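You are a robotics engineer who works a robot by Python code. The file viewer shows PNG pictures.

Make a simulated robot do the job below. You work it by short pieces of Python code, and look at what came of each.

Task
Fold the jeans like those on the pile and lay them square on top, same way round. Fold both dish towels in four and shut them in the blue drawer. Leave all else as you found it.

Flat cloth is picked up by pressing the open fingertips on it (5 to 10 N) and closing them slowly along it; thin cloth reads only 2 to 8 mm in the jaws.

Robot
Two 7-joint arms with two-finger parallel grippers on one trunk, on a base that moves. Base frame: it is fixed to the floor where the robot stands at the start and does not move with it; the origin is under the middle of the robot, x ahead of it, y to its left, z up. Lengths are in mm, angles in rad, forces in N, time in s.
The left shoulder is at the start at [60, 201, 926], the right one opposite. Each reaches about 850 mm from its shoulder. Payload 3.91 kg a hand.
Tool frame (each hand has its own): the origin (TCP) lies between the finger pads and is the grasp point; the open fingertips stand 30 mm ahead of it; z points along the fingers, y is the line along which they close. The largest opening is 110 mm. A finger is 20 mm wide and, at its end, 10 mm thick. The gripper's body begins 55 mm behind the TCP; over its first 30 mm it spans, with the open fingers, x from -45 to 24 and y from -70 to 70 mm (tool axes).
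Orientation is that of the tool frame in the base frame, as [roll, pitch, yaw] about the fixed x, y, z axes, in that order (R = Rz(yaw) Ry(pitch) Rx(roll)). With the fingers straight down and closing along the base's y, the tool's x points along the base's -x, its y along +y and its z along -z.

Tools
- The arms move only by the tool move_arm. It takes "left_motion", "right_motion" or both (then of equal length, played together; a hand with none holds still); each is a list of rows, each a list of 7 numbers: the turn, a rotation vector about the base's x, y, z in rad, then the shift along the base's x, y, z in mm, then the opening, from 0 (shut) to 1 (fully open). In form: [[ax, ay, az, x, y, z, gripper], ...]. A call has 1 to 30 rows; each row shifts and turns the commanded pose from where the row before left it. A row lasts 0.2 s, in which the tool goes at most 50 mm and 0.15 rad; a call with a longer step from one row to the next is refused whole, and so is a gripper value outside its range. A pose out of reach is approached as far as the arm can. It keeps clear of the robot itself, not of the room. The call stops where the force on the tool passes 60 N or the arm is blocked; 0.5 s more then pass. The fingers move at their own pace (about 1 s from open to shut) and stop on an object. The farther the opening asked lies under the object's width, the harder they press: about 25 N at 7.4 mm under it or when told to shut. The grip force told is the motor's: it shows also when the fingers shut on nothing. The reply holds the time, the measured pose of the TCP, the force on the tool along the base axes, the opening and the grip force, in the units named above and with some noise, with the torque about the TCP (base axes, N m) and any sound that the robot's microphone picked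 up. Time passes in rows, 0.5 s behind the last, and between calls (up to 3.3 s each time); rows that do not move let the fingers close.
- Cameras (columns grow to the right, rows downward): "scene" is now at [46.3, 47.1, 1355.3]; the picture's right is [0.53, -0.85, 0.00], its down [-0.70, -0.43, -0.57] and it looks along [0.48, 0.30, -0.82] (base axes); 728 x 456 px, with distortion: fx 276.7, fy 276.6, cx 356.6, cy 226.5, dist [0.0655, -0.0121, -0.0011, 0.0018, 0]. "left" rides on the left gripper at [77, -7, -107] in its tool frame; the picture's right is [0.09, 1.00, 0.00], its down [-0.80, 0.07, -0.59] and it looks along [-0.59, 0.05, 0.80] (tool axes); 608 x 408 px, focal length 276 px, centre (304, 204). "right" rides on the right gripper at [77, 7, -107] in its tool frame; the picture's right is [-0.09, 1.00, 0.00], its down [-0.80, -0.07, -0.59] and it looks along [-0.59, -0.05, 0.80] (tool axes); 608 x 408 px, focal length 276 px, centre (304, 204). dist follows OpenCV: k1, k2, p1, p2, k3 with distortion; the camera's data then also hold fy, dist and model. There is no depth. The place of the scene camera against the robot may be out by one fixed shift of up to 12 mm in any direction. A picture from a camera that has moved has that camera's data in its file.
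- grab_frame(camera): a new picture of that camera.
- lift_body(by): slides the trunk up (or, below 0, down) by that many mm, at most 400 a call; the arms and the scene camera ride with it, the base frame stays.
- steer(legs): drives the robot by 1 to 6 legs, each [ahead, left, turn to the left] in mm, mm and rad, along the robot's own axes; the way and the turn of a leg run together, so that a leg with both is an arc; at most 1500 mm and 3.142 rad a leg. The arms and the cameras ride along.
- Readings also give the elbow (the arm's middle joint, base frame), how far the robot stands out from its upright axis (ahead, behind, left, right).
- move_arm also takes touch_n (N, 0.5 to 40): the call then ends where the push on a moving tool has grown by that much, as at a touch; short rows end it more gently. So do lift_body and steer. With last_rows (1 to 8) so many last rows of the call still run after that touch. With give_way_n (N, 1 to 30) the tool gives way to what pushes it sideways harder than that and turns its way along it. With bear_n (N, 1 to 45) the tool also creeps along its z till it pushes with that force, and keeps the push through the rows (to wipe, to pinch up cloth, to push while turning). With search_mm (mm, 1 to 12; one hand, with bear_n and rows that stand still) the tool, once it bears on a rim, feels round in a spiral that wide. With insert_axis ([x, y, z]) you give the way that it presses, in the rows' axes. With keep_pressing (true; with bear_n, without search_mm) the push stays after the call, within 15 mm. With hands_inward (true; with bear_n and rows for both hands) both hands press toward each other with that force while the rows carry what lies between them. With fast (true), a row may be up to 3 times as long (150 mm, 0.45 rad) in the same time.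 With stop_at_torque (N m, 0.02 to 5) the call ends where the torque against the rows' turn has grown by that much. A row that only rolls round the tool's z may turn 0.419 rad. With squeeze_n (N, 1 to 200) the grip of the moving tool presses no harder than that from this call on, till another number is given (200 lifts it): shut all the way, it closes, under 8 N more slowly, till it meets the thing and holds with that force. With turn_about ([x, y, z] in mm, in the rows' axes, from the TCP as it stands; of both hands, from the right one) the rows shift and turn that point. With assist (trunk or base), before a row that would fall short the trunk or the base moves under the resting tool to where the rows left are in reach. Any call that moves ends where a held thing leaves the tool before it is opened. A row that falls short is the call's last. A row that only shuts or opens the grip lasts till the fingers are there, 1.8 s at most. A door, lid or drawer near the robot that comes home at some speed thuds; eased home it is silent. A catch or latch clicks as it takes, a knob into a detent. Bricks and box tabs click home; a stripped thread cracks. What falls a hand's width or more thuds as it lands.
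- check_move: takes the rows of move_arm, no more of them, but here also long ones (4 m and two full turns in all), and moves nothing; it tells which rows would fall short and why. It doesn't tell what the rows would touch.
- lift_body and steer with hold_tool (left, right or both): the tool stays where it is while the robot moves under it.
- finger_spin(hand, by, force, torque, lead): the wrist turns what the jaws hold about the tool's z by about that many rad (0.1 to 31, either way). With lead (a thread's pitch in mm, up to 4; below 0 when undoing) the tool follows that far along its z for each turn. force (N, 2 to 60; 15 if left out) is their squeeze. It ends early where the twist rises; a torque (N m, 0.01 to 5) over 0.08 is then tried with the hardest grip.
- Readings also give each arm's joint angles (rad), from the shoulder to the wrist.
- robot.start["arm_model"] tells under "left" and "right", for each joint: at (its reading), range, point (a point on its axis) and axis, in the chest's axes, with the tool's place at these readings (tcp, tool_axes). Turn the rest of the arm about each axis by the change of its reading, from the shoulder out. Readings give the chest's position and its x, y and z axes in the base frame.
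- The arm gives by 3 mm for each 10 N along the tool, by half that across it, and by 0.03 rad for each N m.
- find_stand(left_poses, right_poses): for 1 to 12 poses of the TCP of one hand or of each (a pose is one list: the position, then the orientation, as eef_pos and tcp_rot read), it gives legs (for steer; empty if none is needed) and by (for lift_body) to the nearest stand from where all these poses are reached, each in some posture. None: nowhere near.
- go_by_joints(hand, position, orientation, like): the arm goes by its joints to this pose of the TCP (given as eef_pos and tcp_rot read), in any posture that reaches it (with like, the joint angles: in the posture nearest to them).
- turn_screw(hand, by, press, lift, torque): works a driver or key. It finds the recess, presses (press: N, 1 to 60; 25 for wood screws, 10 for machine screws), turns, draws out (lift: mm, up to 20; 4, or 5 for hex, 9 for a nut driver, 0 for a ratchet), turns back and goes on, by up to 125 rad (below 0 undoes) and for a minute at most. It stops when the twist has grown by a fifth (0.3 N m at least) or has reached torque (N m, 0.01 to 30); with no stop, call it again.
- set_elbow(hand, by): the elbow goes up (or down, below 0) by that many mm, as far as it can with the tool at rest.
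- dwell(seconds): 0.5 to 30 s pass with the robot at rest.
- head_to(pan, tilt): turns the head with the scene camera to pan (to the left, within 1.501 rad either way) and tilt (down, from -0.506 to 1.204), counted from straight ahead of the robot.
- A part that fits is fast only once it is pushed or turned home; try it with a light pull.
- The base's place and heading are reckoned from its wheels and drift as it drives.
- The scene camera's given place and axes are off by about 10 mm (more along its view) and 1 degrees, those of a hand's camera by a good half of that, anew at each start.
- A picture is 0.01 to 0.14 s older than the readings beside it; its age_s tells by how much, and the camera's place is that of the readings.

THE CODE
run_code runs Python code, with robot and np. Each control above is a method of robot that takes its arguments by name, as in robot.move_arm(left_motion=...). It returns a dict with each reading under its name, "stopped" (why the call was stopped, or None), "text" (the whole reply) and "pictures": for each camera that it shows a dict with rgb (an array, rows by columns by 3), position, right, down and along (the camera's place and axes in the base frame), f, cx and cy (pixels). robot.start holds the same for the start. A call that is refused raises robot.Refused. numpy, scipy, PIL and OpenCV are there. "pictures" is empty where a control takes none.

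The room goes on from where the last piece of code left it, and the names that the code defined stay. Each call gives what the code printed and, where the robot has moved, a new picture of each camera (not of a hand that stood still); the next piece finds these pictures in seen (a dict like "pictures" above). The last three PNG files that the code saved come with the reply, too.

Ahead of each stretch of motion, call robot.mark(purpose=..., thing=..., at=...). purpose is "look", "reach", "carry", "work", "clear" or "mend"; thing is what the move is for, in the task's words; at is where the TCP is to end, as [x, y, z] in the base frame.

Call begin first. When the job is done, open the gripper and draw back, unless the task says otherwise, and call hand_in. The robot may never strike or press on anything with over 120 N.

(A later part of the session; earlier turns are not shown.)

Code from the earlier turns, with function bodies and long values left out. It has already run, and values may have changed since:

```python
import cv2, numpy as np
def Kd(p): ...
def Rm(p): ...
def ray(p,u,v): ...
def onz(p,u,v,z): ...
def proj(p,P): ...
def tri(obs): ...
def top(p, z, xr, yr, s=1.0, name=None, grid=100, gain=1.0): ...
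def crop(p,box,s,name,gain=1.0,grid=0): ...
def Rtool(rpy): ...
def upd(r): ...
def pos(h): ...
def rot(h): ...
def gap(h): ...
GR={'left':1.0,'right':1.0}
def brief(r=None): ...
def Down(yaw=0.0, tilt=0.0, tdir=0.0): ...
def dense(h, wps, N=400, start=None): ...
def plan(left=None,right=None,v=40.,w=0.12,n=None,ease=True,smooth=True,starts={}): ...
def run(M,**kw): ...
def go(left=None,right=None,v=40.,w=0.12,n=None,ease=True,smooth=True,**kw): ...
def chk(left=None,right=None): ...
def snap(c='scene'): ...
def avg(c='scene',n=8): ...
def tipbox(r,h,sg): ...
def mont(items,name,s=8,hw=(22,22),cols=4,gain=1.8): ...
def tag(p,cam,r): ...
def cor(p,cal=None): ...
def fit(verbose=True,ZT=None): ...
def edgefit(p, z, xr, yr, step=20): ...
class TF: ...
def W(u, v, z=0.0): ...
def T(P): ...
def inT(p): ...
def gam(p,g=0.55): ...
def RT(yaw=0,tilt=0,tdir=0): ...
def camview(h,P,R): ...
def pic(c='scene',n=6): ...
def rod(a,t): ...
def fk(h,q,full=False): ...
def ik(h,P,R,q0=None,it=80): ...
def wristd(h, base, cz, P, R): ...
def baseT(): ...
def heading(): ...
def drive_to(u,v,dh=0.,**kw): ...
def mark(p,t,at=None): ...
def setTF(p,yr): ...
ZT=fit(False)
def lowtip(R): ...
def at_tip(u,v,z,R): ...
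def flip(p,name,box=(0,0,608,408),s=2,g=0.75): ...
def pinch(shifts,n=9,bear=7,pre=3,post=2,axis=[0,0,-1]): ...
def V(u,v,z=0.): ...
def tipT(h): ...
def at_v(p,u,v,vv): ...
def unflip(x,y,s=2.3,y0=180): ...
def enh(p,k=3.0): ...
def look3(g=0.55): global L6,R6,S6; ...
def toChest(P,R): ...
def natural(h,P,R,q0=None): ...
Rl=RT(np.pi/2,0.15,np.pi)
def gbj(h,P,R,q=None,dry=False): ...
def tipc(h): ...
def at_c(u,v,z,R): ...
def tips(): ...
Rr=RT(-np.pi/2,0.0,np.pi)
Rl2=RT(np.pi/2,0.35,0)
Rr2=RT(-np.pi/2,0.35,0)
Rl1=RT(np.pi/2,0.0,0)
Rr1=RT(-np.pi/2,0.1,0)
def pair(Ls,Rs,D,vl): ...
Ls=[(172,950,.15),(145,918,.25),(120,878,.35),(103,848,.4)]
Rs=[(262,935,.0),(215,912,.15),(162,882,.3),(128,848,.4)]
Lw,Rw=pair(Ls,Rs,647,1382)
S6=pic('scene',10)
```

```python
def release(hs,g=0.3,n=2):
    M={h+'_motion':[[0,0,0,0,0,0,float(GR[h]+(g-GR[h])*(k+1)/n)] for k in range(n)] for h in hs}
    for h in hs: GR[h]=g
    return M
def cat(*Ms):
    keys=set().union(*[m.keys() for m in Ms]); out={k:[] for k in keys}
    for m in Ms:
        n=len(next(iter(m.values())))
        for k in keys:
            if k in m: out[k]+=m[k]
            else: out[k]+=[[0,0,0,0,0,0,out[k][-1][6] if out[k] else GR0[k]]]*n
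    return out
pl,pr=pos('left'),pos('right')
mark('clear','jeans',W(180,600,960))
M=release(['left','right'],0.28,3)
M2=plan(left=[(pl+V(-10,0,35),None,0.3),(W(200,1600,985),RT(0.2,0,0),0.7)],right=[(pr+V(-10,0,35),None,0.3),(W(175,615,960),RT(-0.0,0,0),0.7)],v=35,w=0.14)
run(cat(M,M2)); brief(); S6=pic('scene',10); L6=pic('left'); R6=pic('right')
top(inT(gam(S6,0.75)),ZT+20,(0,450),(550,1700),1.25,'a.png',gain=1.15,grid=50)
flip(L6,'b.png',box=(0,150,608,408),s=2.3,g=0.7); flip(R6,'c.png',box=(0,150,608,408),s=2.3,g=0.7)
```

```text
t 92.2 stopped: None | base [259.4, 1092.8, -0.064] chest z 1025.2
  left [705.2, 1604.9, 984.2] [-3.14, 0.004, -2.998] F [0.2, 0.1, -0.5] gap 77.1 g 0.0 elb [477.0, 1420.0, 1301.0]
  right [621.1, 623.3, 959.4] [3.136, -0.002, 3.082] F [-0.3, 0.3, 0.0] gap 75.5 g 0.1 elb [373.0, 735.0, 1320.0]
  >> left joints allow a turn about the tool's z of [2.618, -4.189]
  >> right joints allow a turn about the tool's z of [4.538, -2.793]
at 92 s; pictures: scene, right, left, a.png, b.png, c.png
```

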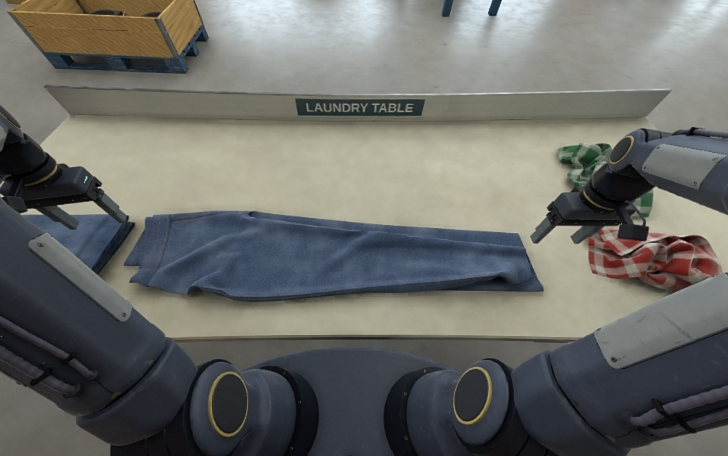

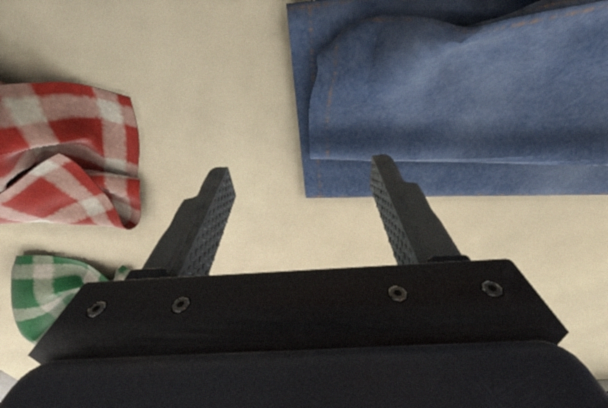

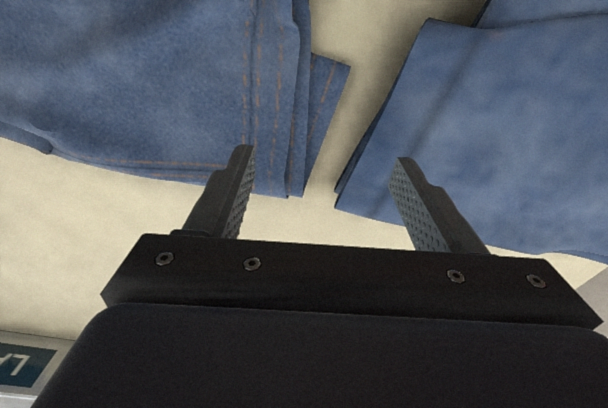

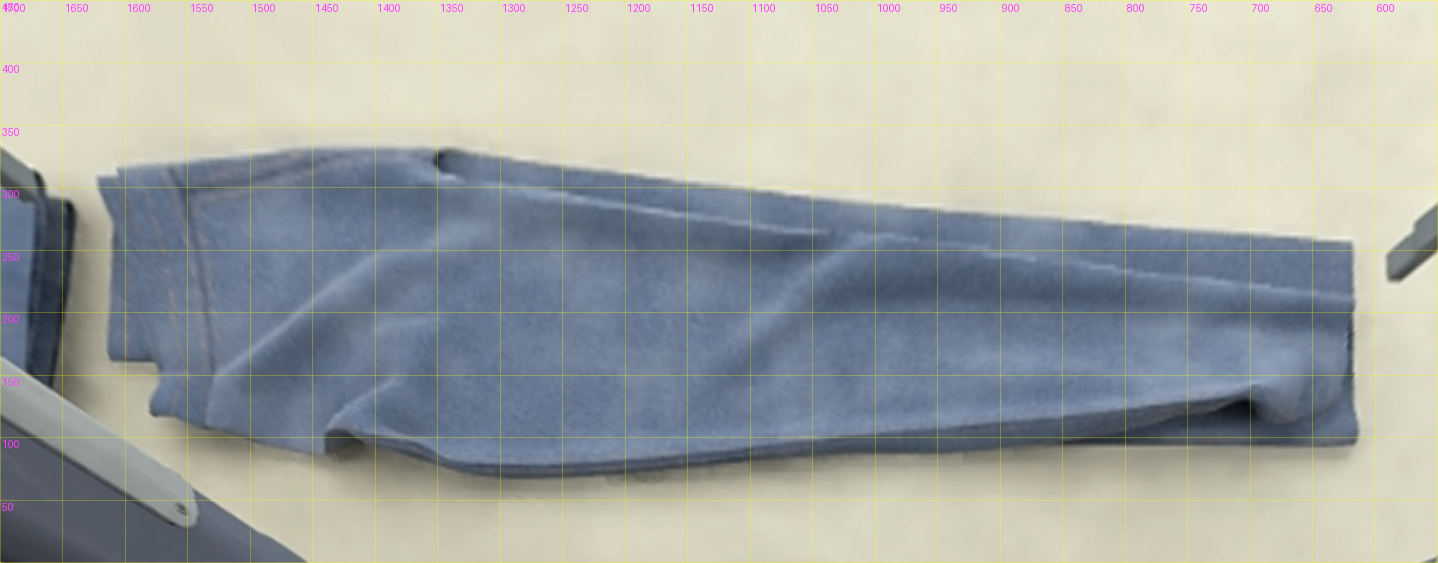

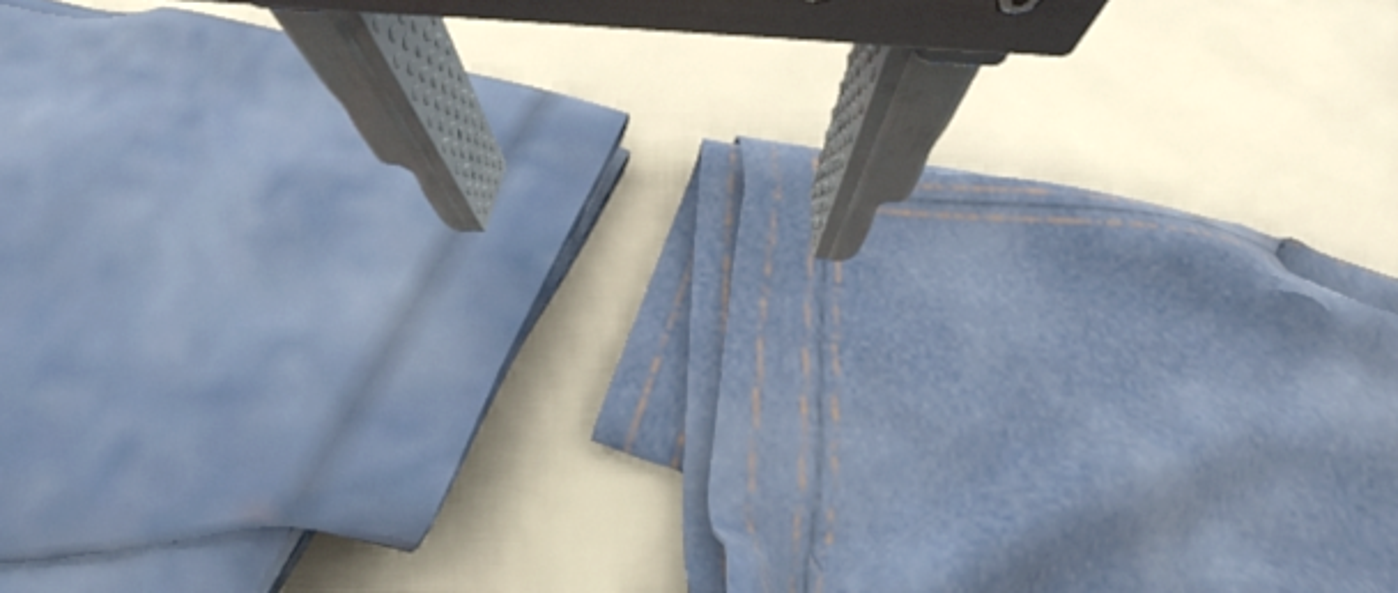

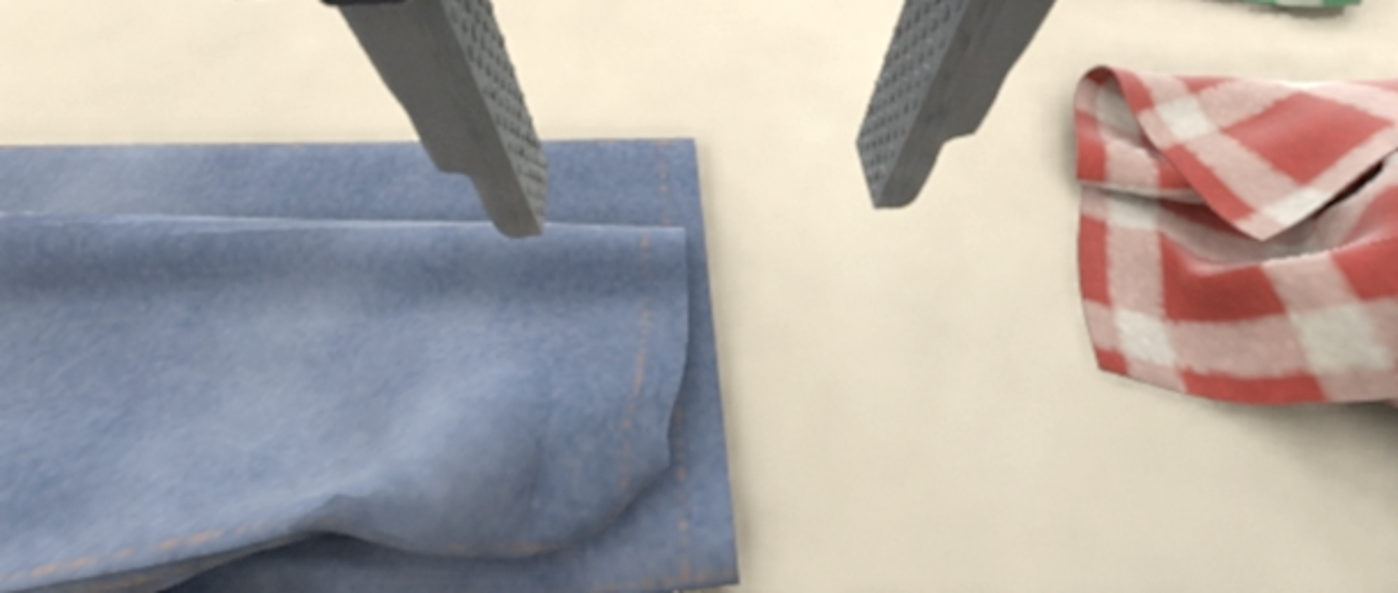

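```python
Rl=RT(0.1,0,0); Rr=RT(np.pi/2,0.45,np.pi/2)
mark('mend','jeans, waistband and hem of the upper leg',at_c(250,1566,860,Rl))
go(left=[(at_c(250,1566,868,Rl),Rl,0.36)],right=[(at_c(185,612,872,Rr),Rr,0.7)],v=35,w=0.14); brief()
S6=pic('scene',10); L6=pic('left'); R6=pic('right')
flip(L6,'b.png',box=(0,150,608,408),s=2.3,g=0.7); flip(R6,'c.png',box=(100,170,508,408),s=3.4,g=0.6)
```

```text
t 95.5 stopped: None | base [259.4, 1092.8, -0.064] chest z 1025.2
  left [752.3, 1568.8, 897.7] [-3.14, -0.002, -3.101] F [0.2, -0.3, -0.4] gap 40.2 g 0.0 elb [530.0, 1420.0, 1266.0]
  right [630.4, 607.1, 900.0] [-3.14, 0.454, -1.627] F [0.3, -0.1, 0.4] gap 75.5 g 0.1 elb [397.0, 654.0, 1252.0]
  >> left joints allow a turn about the tool's z of [2.793, -4.189]
  >> right joints allow a turn about the tool's z of [5.934, -1.396]
at 96 s; pictures: scene, right, left, b.png, c.png
```

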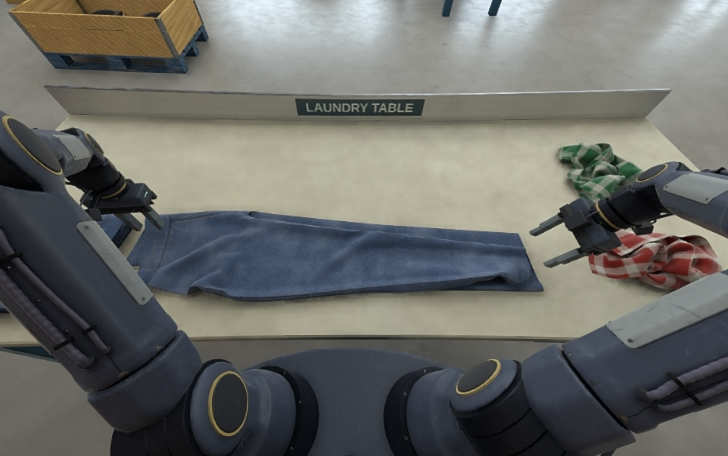

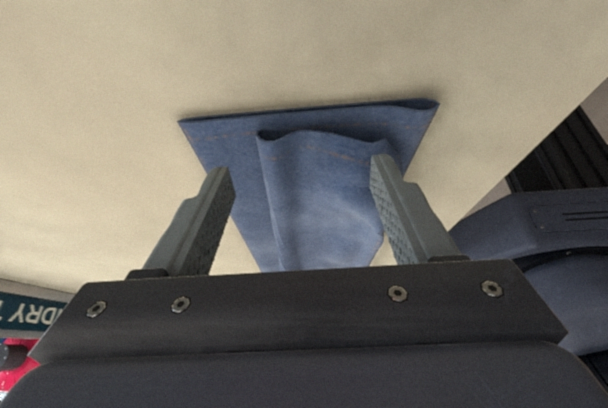

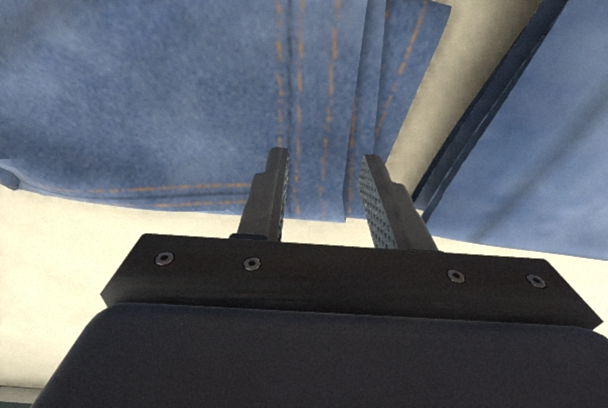

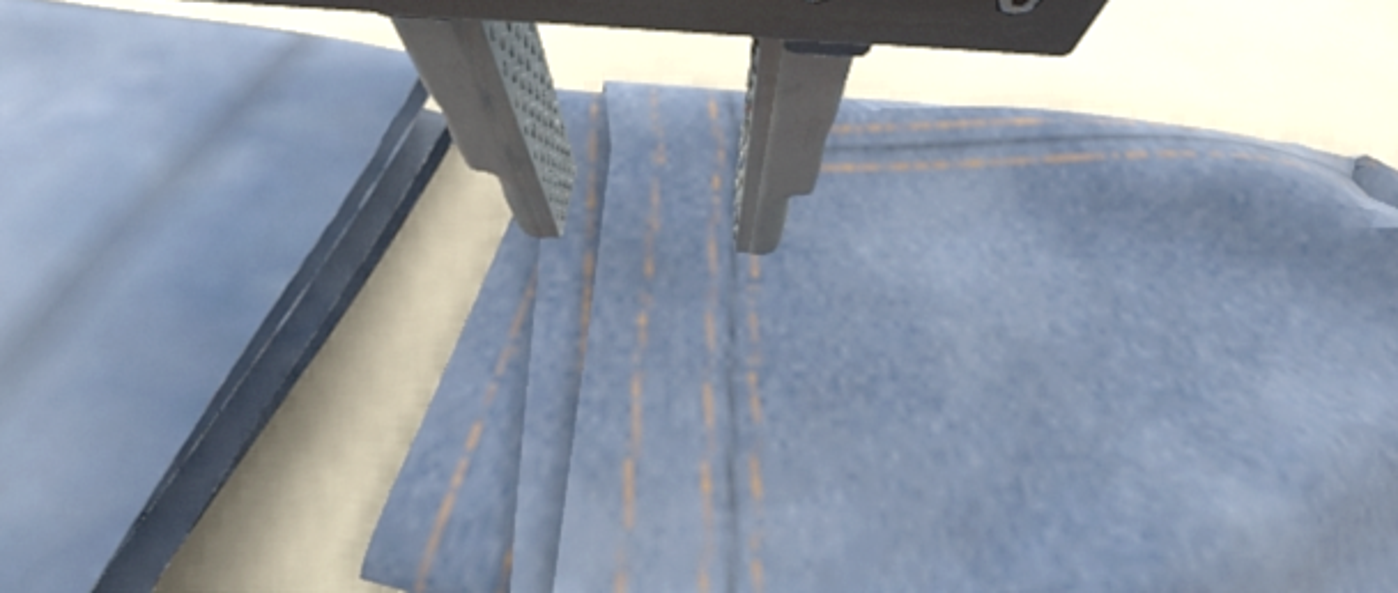

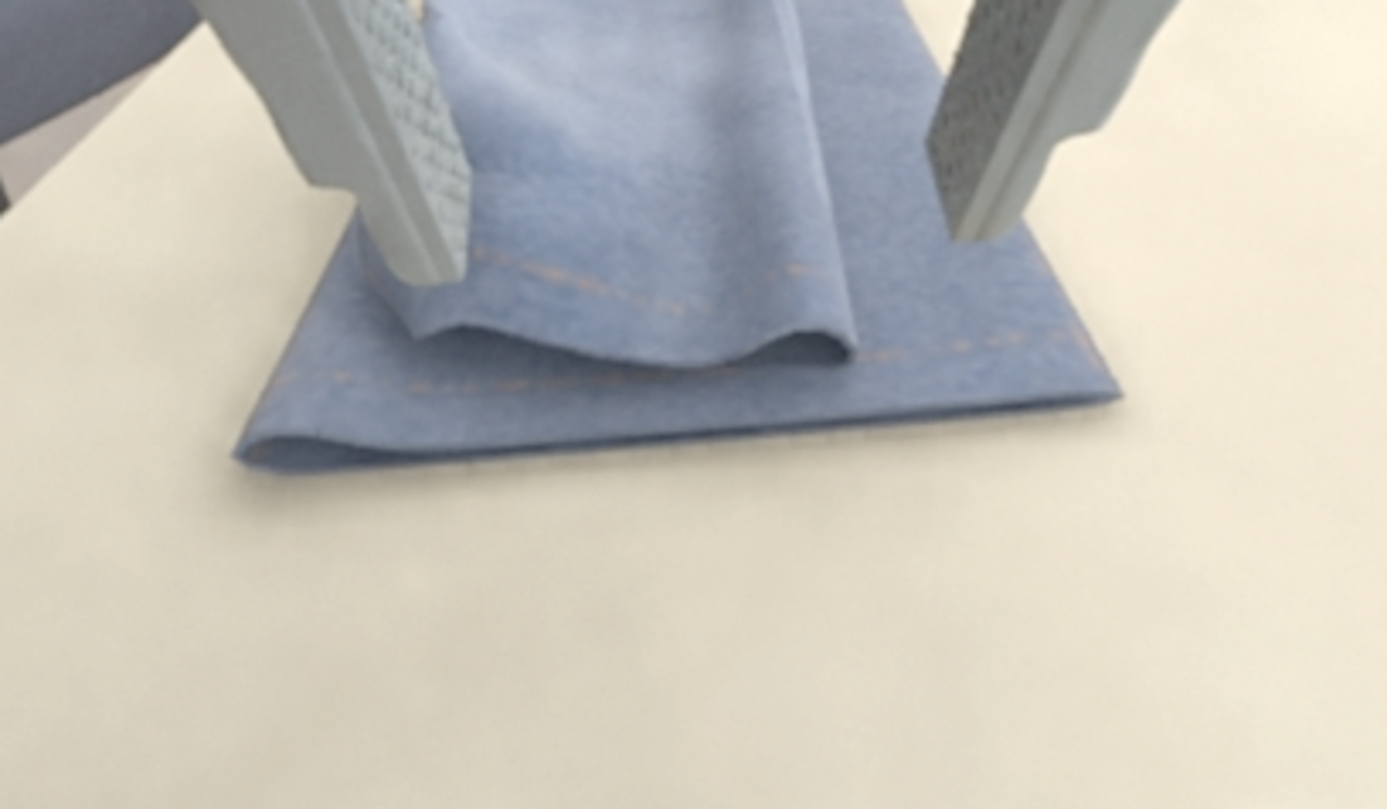

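```python
X,e=tri([(cor(R6),607-(100+855/3.4),407-(170+352/3.4)),(cor(S6),*proj(inT(S6),[212,617,ZT+20])[0])]); print(T(X),e)
top(inT(gam(R6,0.75)),ZT+22,(60,300),(580,800),3,'a.png',gain=1.15,grid=50)
top(inT(gam(L6,0.75)),ZT+16,(150,380),(1450,1680),3,'b.png',gain=1.15,grid=50)
```

```text
[211.662 618.133 833.239] [0.6112902331568157, 0.6112902331569808]
at 96 s; pictures: a.png, b.png
```

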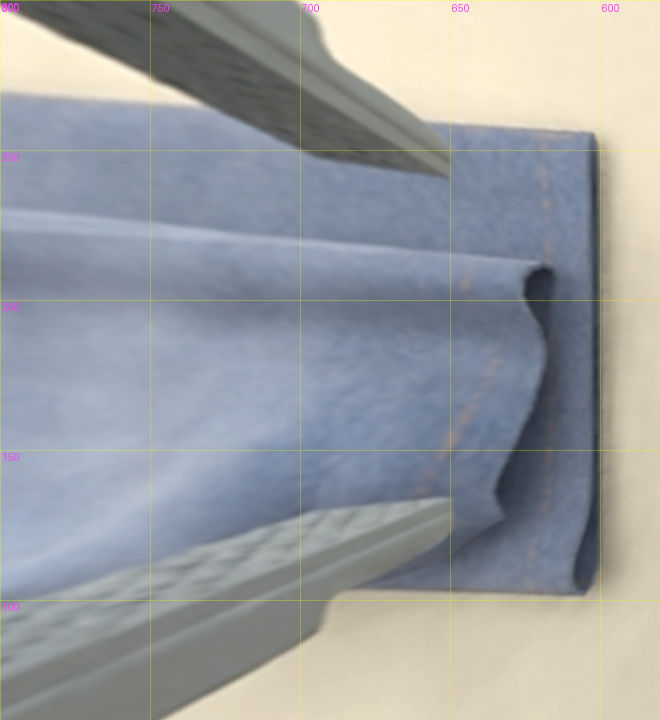

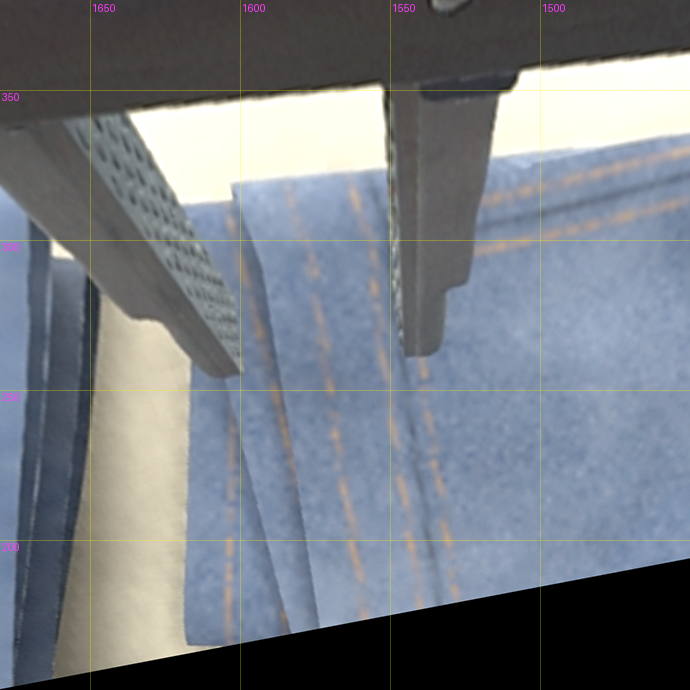

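```python
Rr=RT(np.pi/2,0.1,np.pi/2)
mark('mend','jeans, waistband and hem of the upper leg',at_c(245,1566,826,Rl))
go(left=[(at_c(245,1566,850,Rl),Rl,0.36),(at_c(245,1566,835,Rl),),(at_c(245,1566,826.5,Rl),)],right=[(at_c(204,676,858,Rr),Rr,0.4),(at_c(205,680,838,Rr),Rr,0.38),(at_c(205,680,827.5,Rr),)],v=16); tips()
```

```text
left tip [ 245.117 1566.299  827.5  ] gap 40.0 g 0.2 F [0.6, -0.5, 1.5]
right tip [204.61  680.333 828.165] gap 42.6 g 0.0 F [0.5, 0.2, 3.0]
at 98 s; pictures: scene, right, left
```

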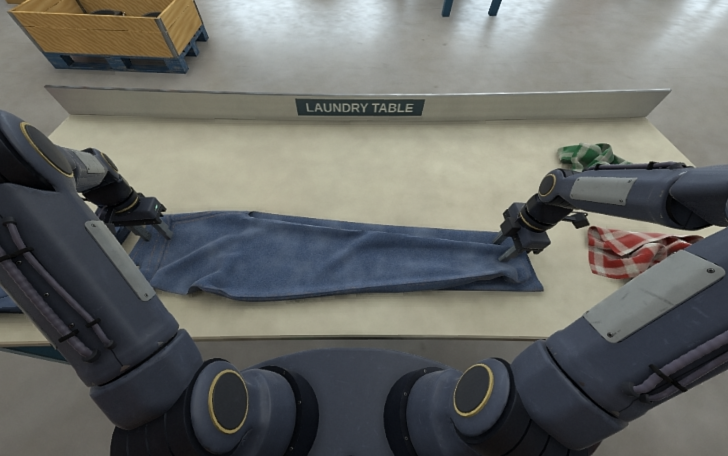

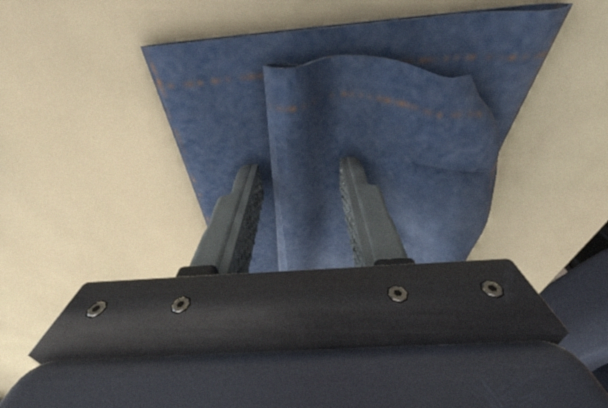

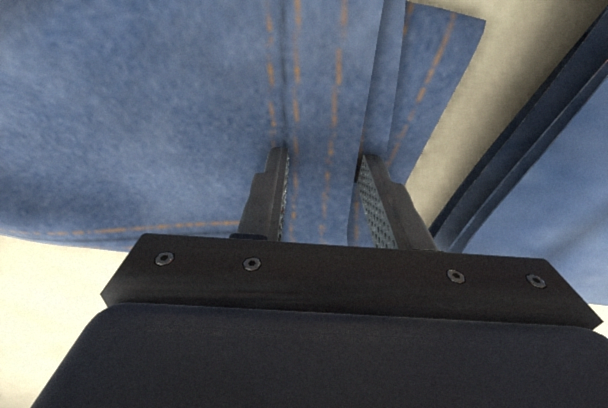

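```python
def closing(shifts,n=6,post=2):
    M={}
    for h,s in shifts.items():
        g0=GR[h]; s=np.array(s,float)
        M[h+'_motion']=[[0,0,0,*map(float,s/n),float(g0*(1-(k+1)/n))] for k in range(n)]+[[0,0,0,0,0,0,0.]]*post
    return M
run(closing({'left':V(0,12,-1.5),'right':V(6,0,0)})); tips()
pl=pos('left')
Rr=RT(np.pi/2,0.0,np.pi/2)
go(left=[(pl+V(6,2,12),),(pl+V(24,7,20),),(pl+V(38,12,14),)],right=[(at_c(208,684,870,Rr),Rr),(at_c(185,700,940,Rr),),(at_c(135,722,1000,Rr),)],v=24); tips()
S6=pic('scene',10); L6=pic('left'); R6=pic('right')
crop(gam(S6,0.7),(110,160,560,310),3.2,'a.png',gain=1.2,grid=20)
```

```text
left tip [ 245.242 1576.103  827.1  ] gap 4.5 g 4.2 F [0.1, -3.8, 4.7]
right tip [210.952 679.807 827.465] gap 7.2 g 6.7 F [-0.8, 0.6, 1.5]
left tip [ 283.022 1590.021  838.9  ] gap 4.2 g 4.1 F [-0.9, -2.8, -0.2]
right tip [ 135.043  722.206 1000.3  ] gap 7.0 g 6.4 F [0.3, 1.2, -0.9]
at 103 s; pictures: scene, right, left, a.png
```

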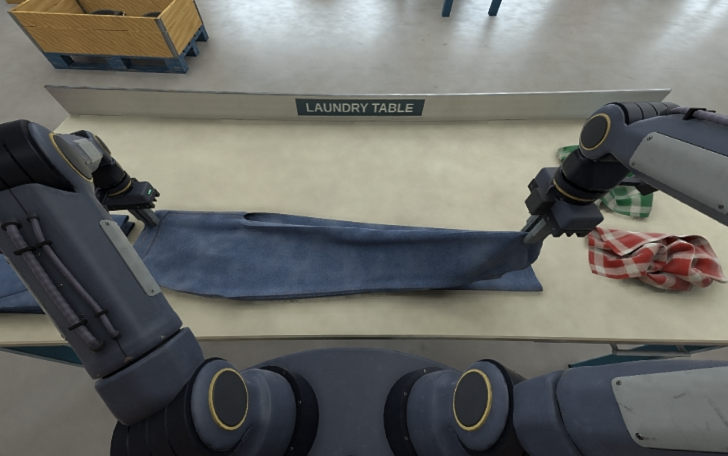

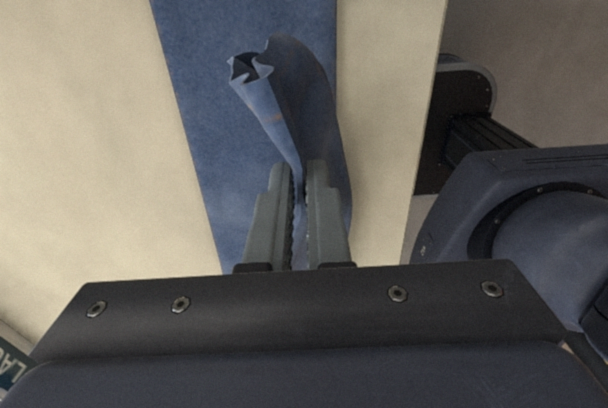

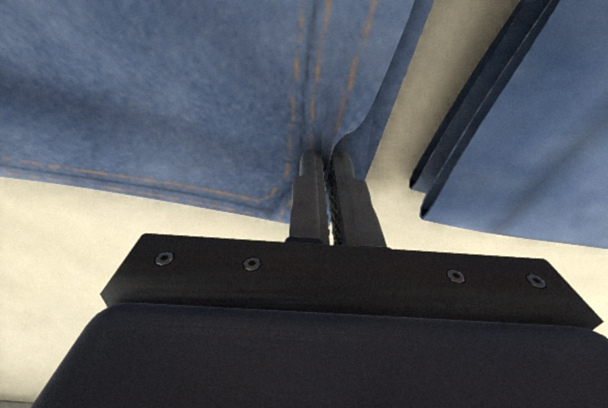

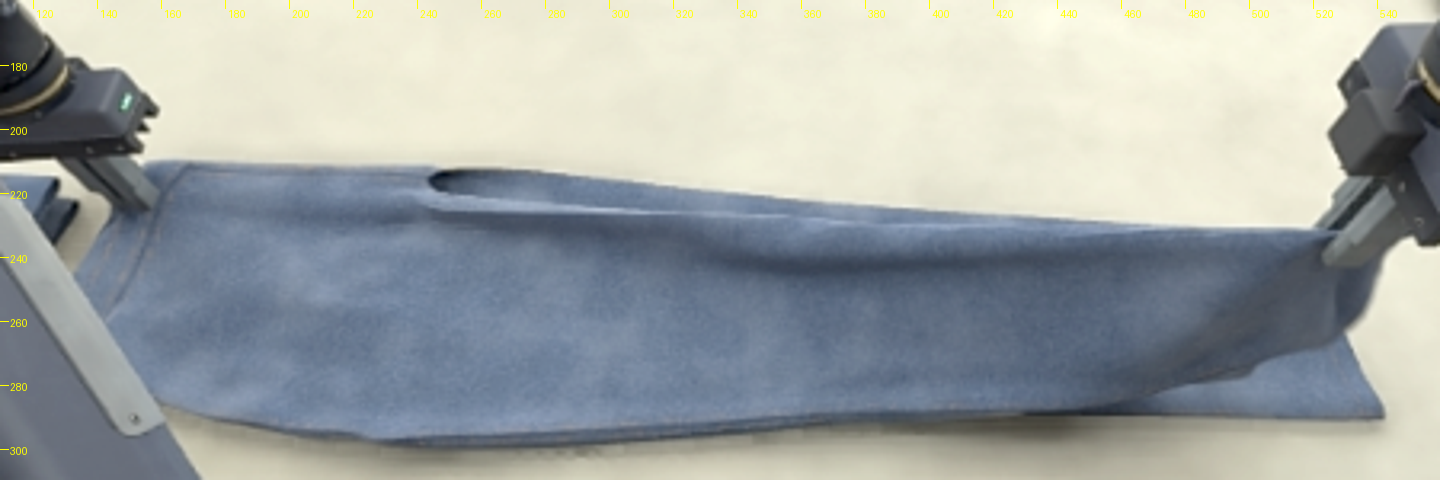

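```python
crop(gam(R6,0.6),(190,0,390,230),4,'b.png',gain=1.1,grid=20)
crop(gam(S6,0.55),(430,200,570,310),8,'c.png',gain=1.15,grid=20)
top(inT(gam(R6,0.7)),ZT+20,(40,300),(580,900),3,'a.png',gain=1.15,grid=50)
```

```text
at 103 s; pictures: b.png, c.png, a.png
```

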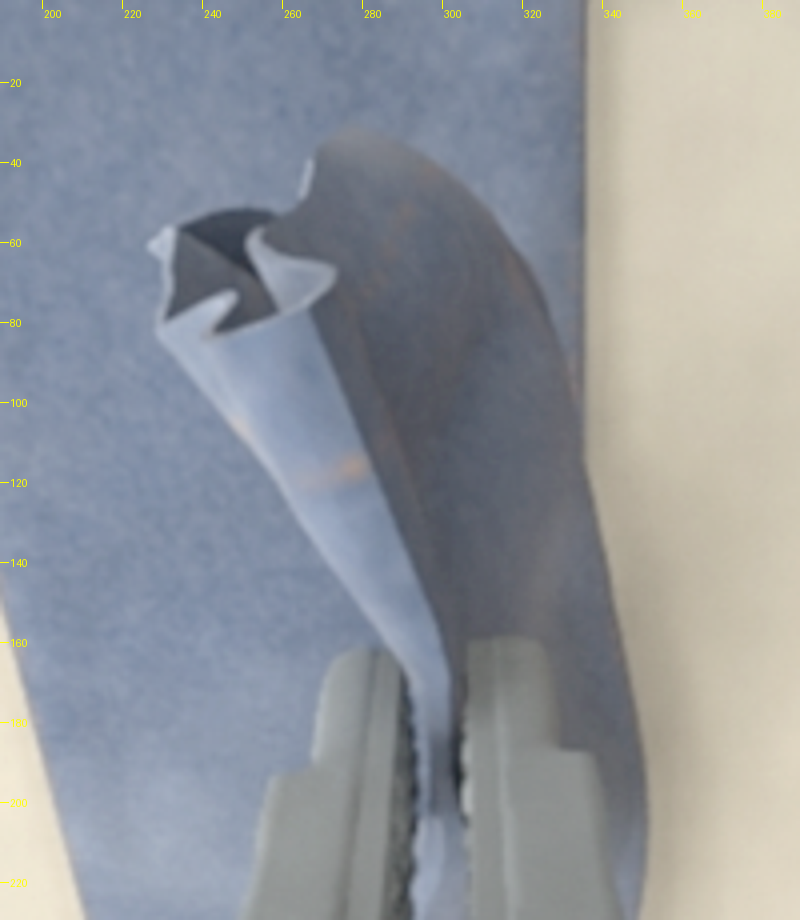

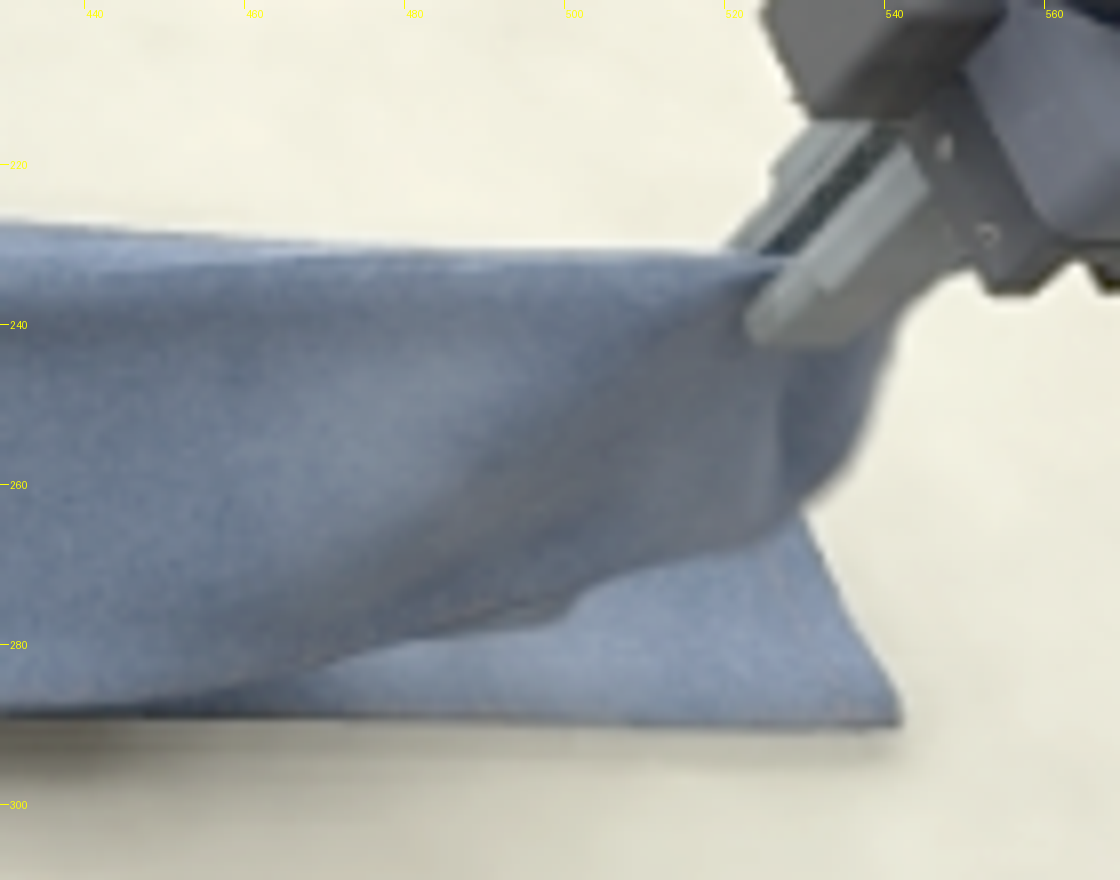

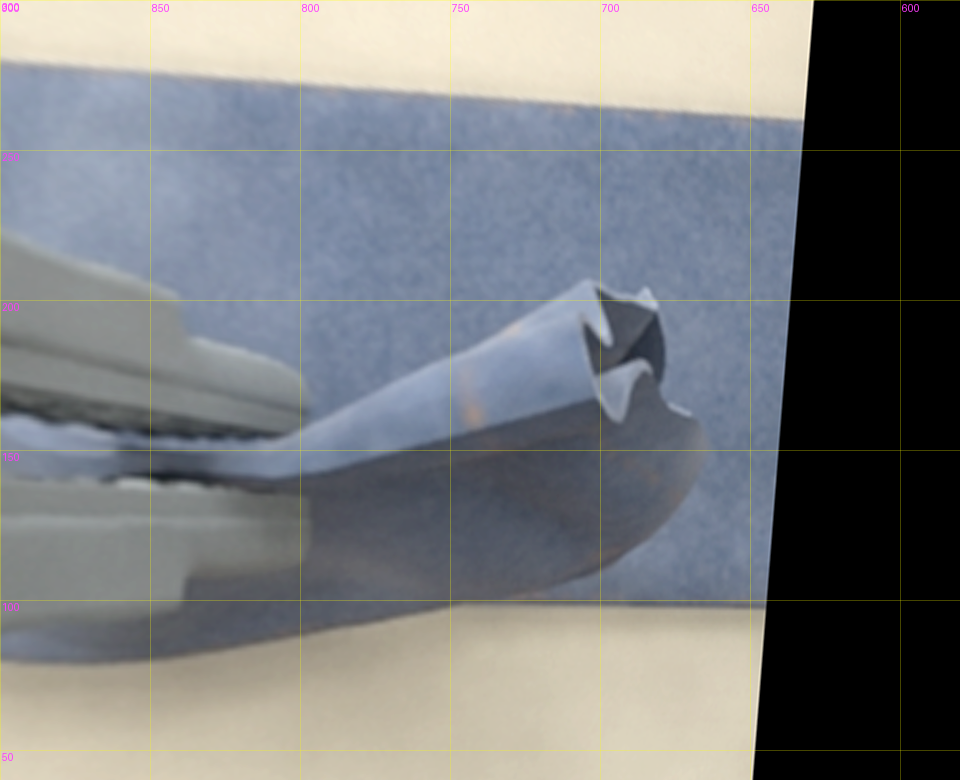

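```python
R1=RT(np.pi/2,0.15,np.pi); R2_=RT(np.pi/2,0.3,np.pi)
mark('mend','jeans, hem of the upper leg',at_c(248,678,843,R2_))
go(right=[(at_c(100,722,985,Rr),Rr),(at_c(105,710,958,Rr),Rr),(at_c(155,698,940,Rr),Rr),(at_c(205,687,905,R1),R1),(at_c(236,680,865,R2_),R2_),(at_c(247,678,843,R2_),R2_)],v=22); tips()
S6=pic('scene',10); R6=pic('right')
top(inT(gam(S6,0.75)),ZT+20,(0,450),(550,1700),1.25,'a.png',gain=1.15,grid=50)
```

```text
left tip [ 282.635 1589.757  838.2  ] gap 4.2 g 3.9 F [-0.2, -2.6, -0.4]
right tip [247.401 677.697 843.054] gap 2.9 g 24.8 F [-0.4, 1.1, 0.2]
at 107 s; pictures: scene, right, a.png
```

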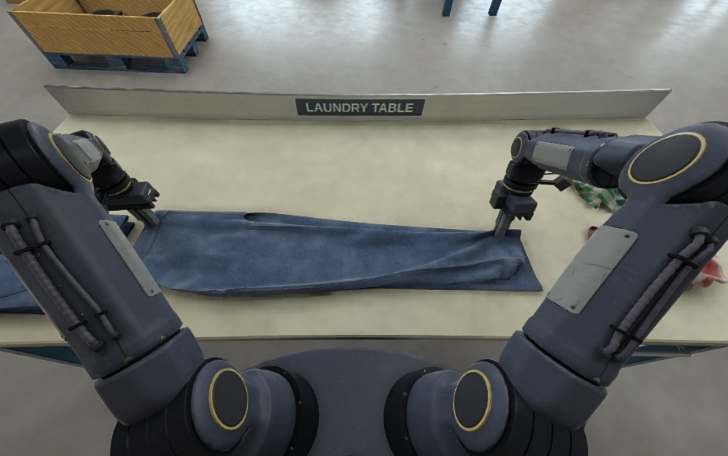

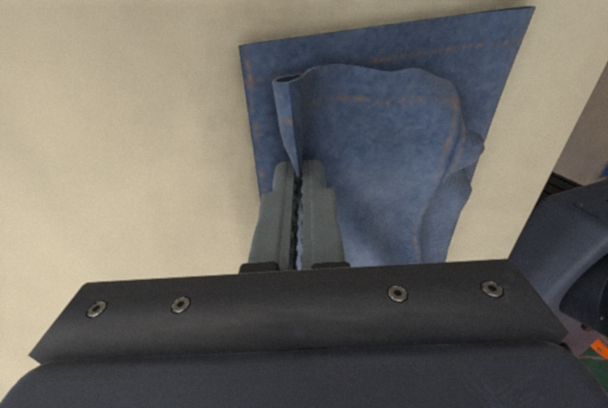

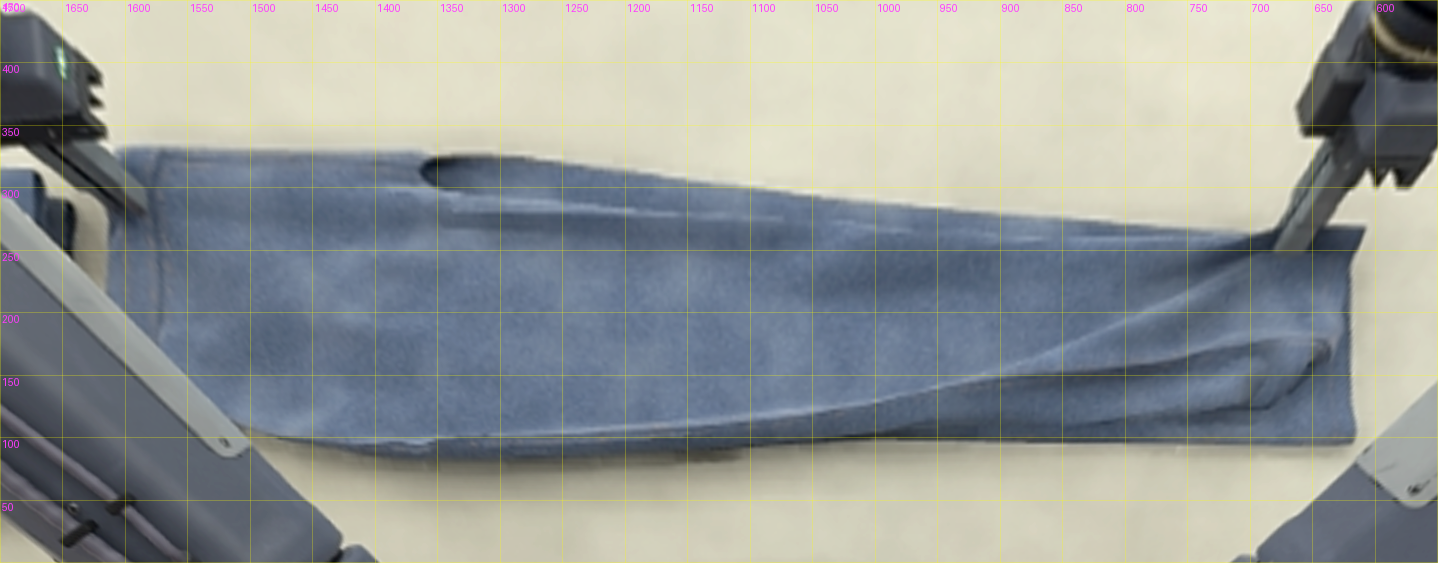

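```python
pl,pr=pos('left'),pos('right')
Rr=RT(0,0.2,np.pi/2); Rl=RT(0,0.15,-np.pi/2)
mark('reach','jeans, hems',at_c(200,634,865,Rr))
M=release(['left','right'],0.25,3)
M2=plan(left=[(pl+V(0,-3,30),None,0.3),(at_c(245,1590,915,Rl),Rl,0.5),(at_c(235,1600,930,Rl),Rl,0.6)],right=[(pr+V(0,0,35),None,0.3),(at_c(220,650,895,Rr),RT(0.6,0.15,np.pi/2),0.5),(at_c(200,634,868,Rr),Rr,0.6)],v=35,w=0.14)
run(cat(M,M2)); brief(); S6=pic('scene',10); L6=pic('left'); R6=pic('right')
top(inT(gam(S6,0.75)),ZT+18,(0,450),(550,1700),1.25,'a.png',gain=1.15,grid=50)
top(inT(gam(R6,0.75)),ZT+14,(60,300),(550,780),3,'b.png',gain=1.15,grid=50)
top(inT(gam(L6,0.75)),ZT+16,(100,380),(1450,1700),3,'c.png',gain=1.15,grid=50)
```

```text
t 112.7 stopped: None | base [259.4, 1092.8, -0.064] chest z 1025.2
  left [740.3, 1608.4, 960.0] [-2.993, 0.0, 3.082] F [0.1, -0.4, -0.6] gap 66.7 g 0.1 elb [512.0, 1450.0, 1263.0]
  right [646.8, 635.6, 897.0] [2.944, -0.002, 3.084] F [-0.1, 0.0, 0.2] gap 66.6 g 0.1 elb [426.0, 714.0, 1289.0]
  >> left joints allow a turn about the tool's z of [2.443, -4.189]
  >> right joints allow a turn about the tool's z of [4.363, -3.142]
at 113 s; pictures: scene, right, left, a.png, b.png, c.png
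```

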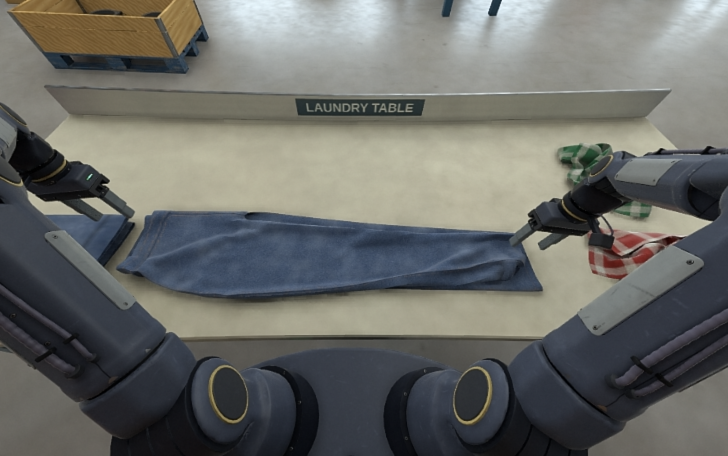

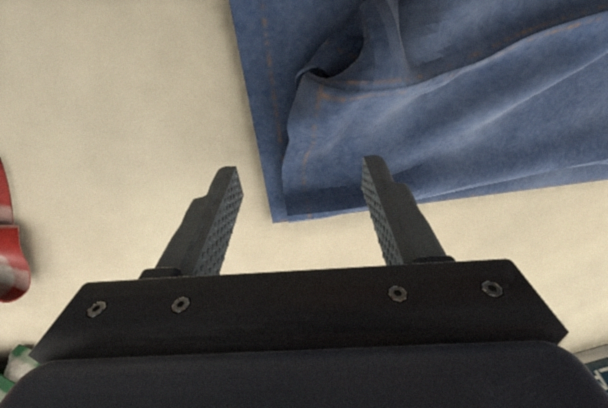

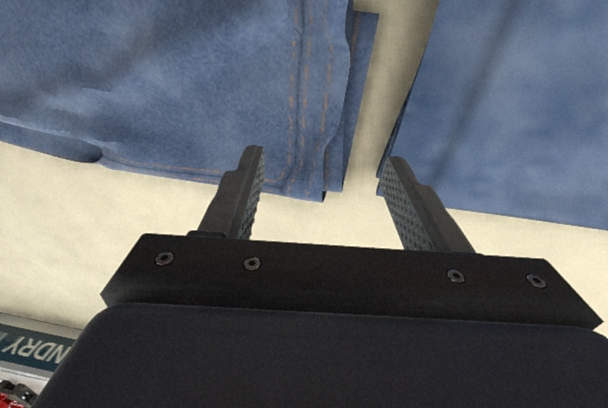

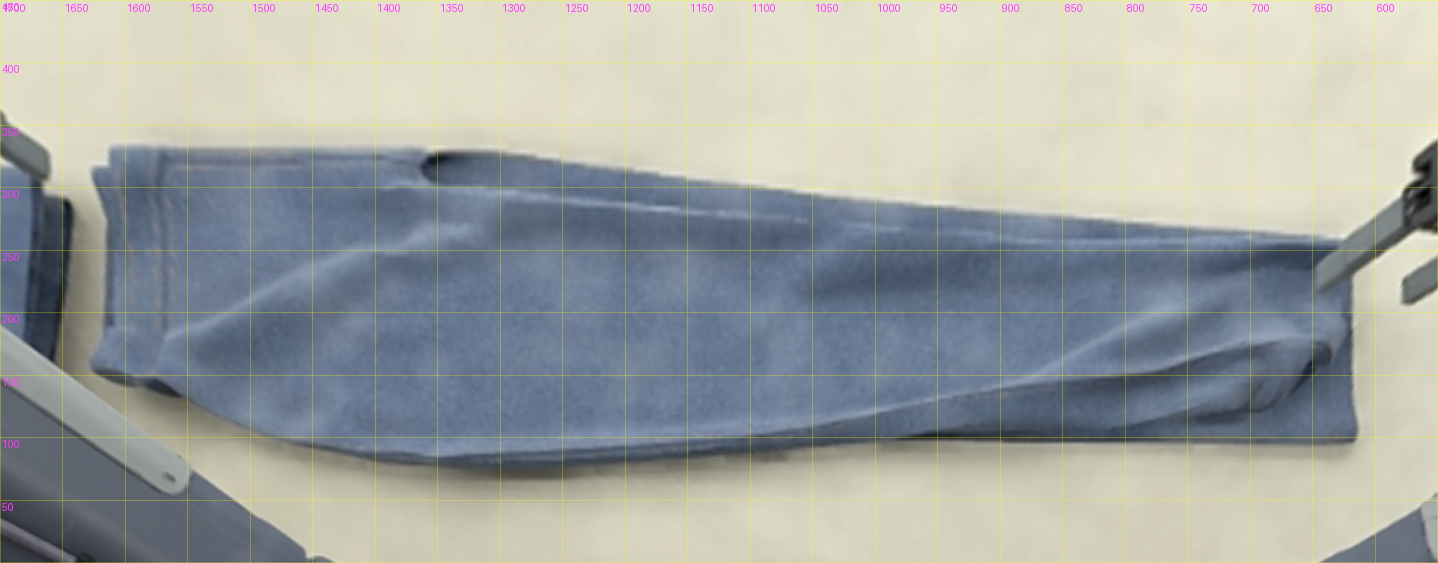

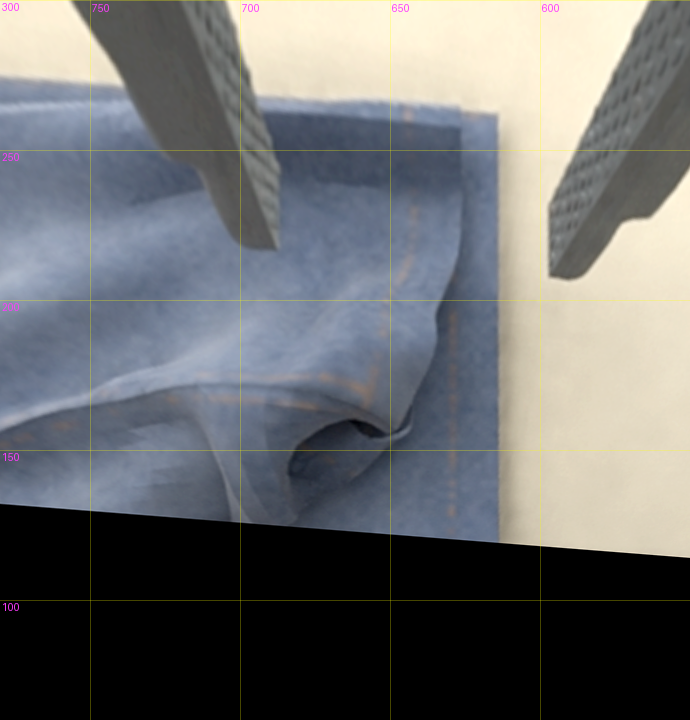

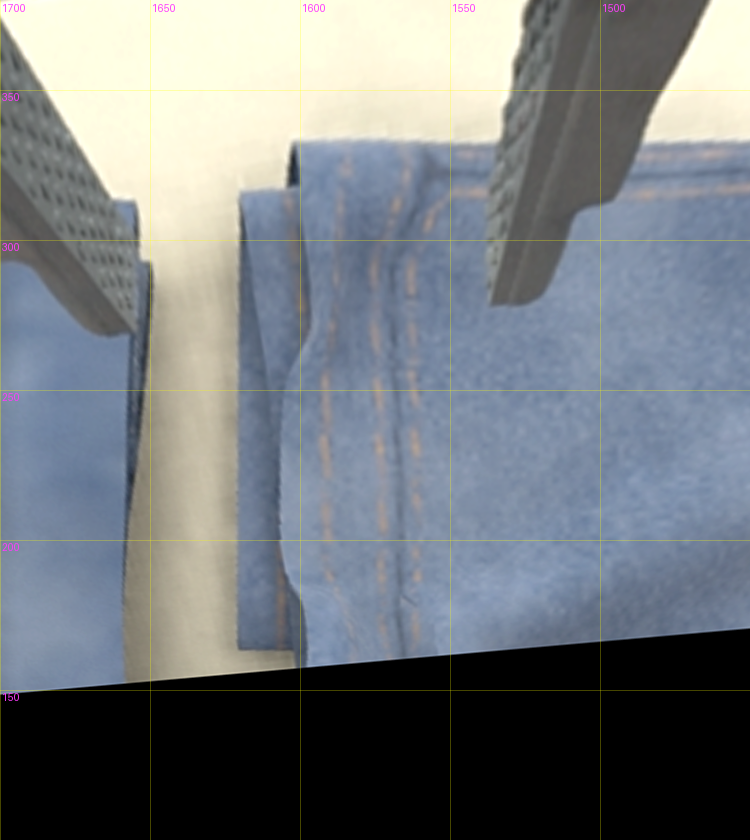

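```python
go(right=[(at_c(195,641,838,Rr),Rr,0.62)],v=20)
go(right=[(at_c(195,641,816,Rr),)],n=5,ease=False,touch_n=3); brief(); tips()
def corners(h):
    R=rot(h).as_matrix(); p=pos(h); g=gap(h)/2
    return {('+' if s>0 else '-'):[T(p+R@[x,s*(g+y),30]).round(1) for y in (0,10) for x in (-10,10)] for s in (1,-1)}
print(corners('right'))
```

```text
t 114.9 stopped: stopped in row 4 (right hand): the force on the tool changed by as much as was asked; the commanded pose now lies on the row's line, as far along as the tool got | base [259.4, 1092.8, -0.064] chest z 1025.2
  left [740.4, 1608.3, 959.9] [-2.993, 0.0, 3.082] F [0.1, -0.3, -0.4] gap 66.7 g 0.1 elb [512.0, 1450.0, 1262.0]
  right [642.9, 642.1, 858.3] [2.939, 0.0, 3.086] F [0.6, 0.1, 1.3] gap 69.1 g 0.1 elb [440.0, 706.0, 1276.0]
  >> right joints allow a turn about the tool's z of [4.363, -3.142]
  >> stopped in row 4 (right hand) the force on the tool changed by as much as was asked; the commanded pose now lies on the row's line, as far along as the tool got
left tip [ 235.504 1600.604  930.231] gap 66.7 g 0.1 F [0.1, -0.3, -0.4]
right tip [195.321 640.806 828.914] gap 69.1 g 0.1 F [0.6, 0.1, 1.3]
{'+': [array([205.2, 674.7, 835.9]), array([185.2, 674.6, 835.9]), array([205.2, 684.5, 837.9]), array([185.2, 684.4, 837.9])], '-': [array([205.4, 607. , 822. ]), array([185.4, 606.9, 822. ]), array([205.5, 597.2, 819.9]), array([185.5, 597.1, 819.9])]}
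at 115 s; pictures: scene, right
```

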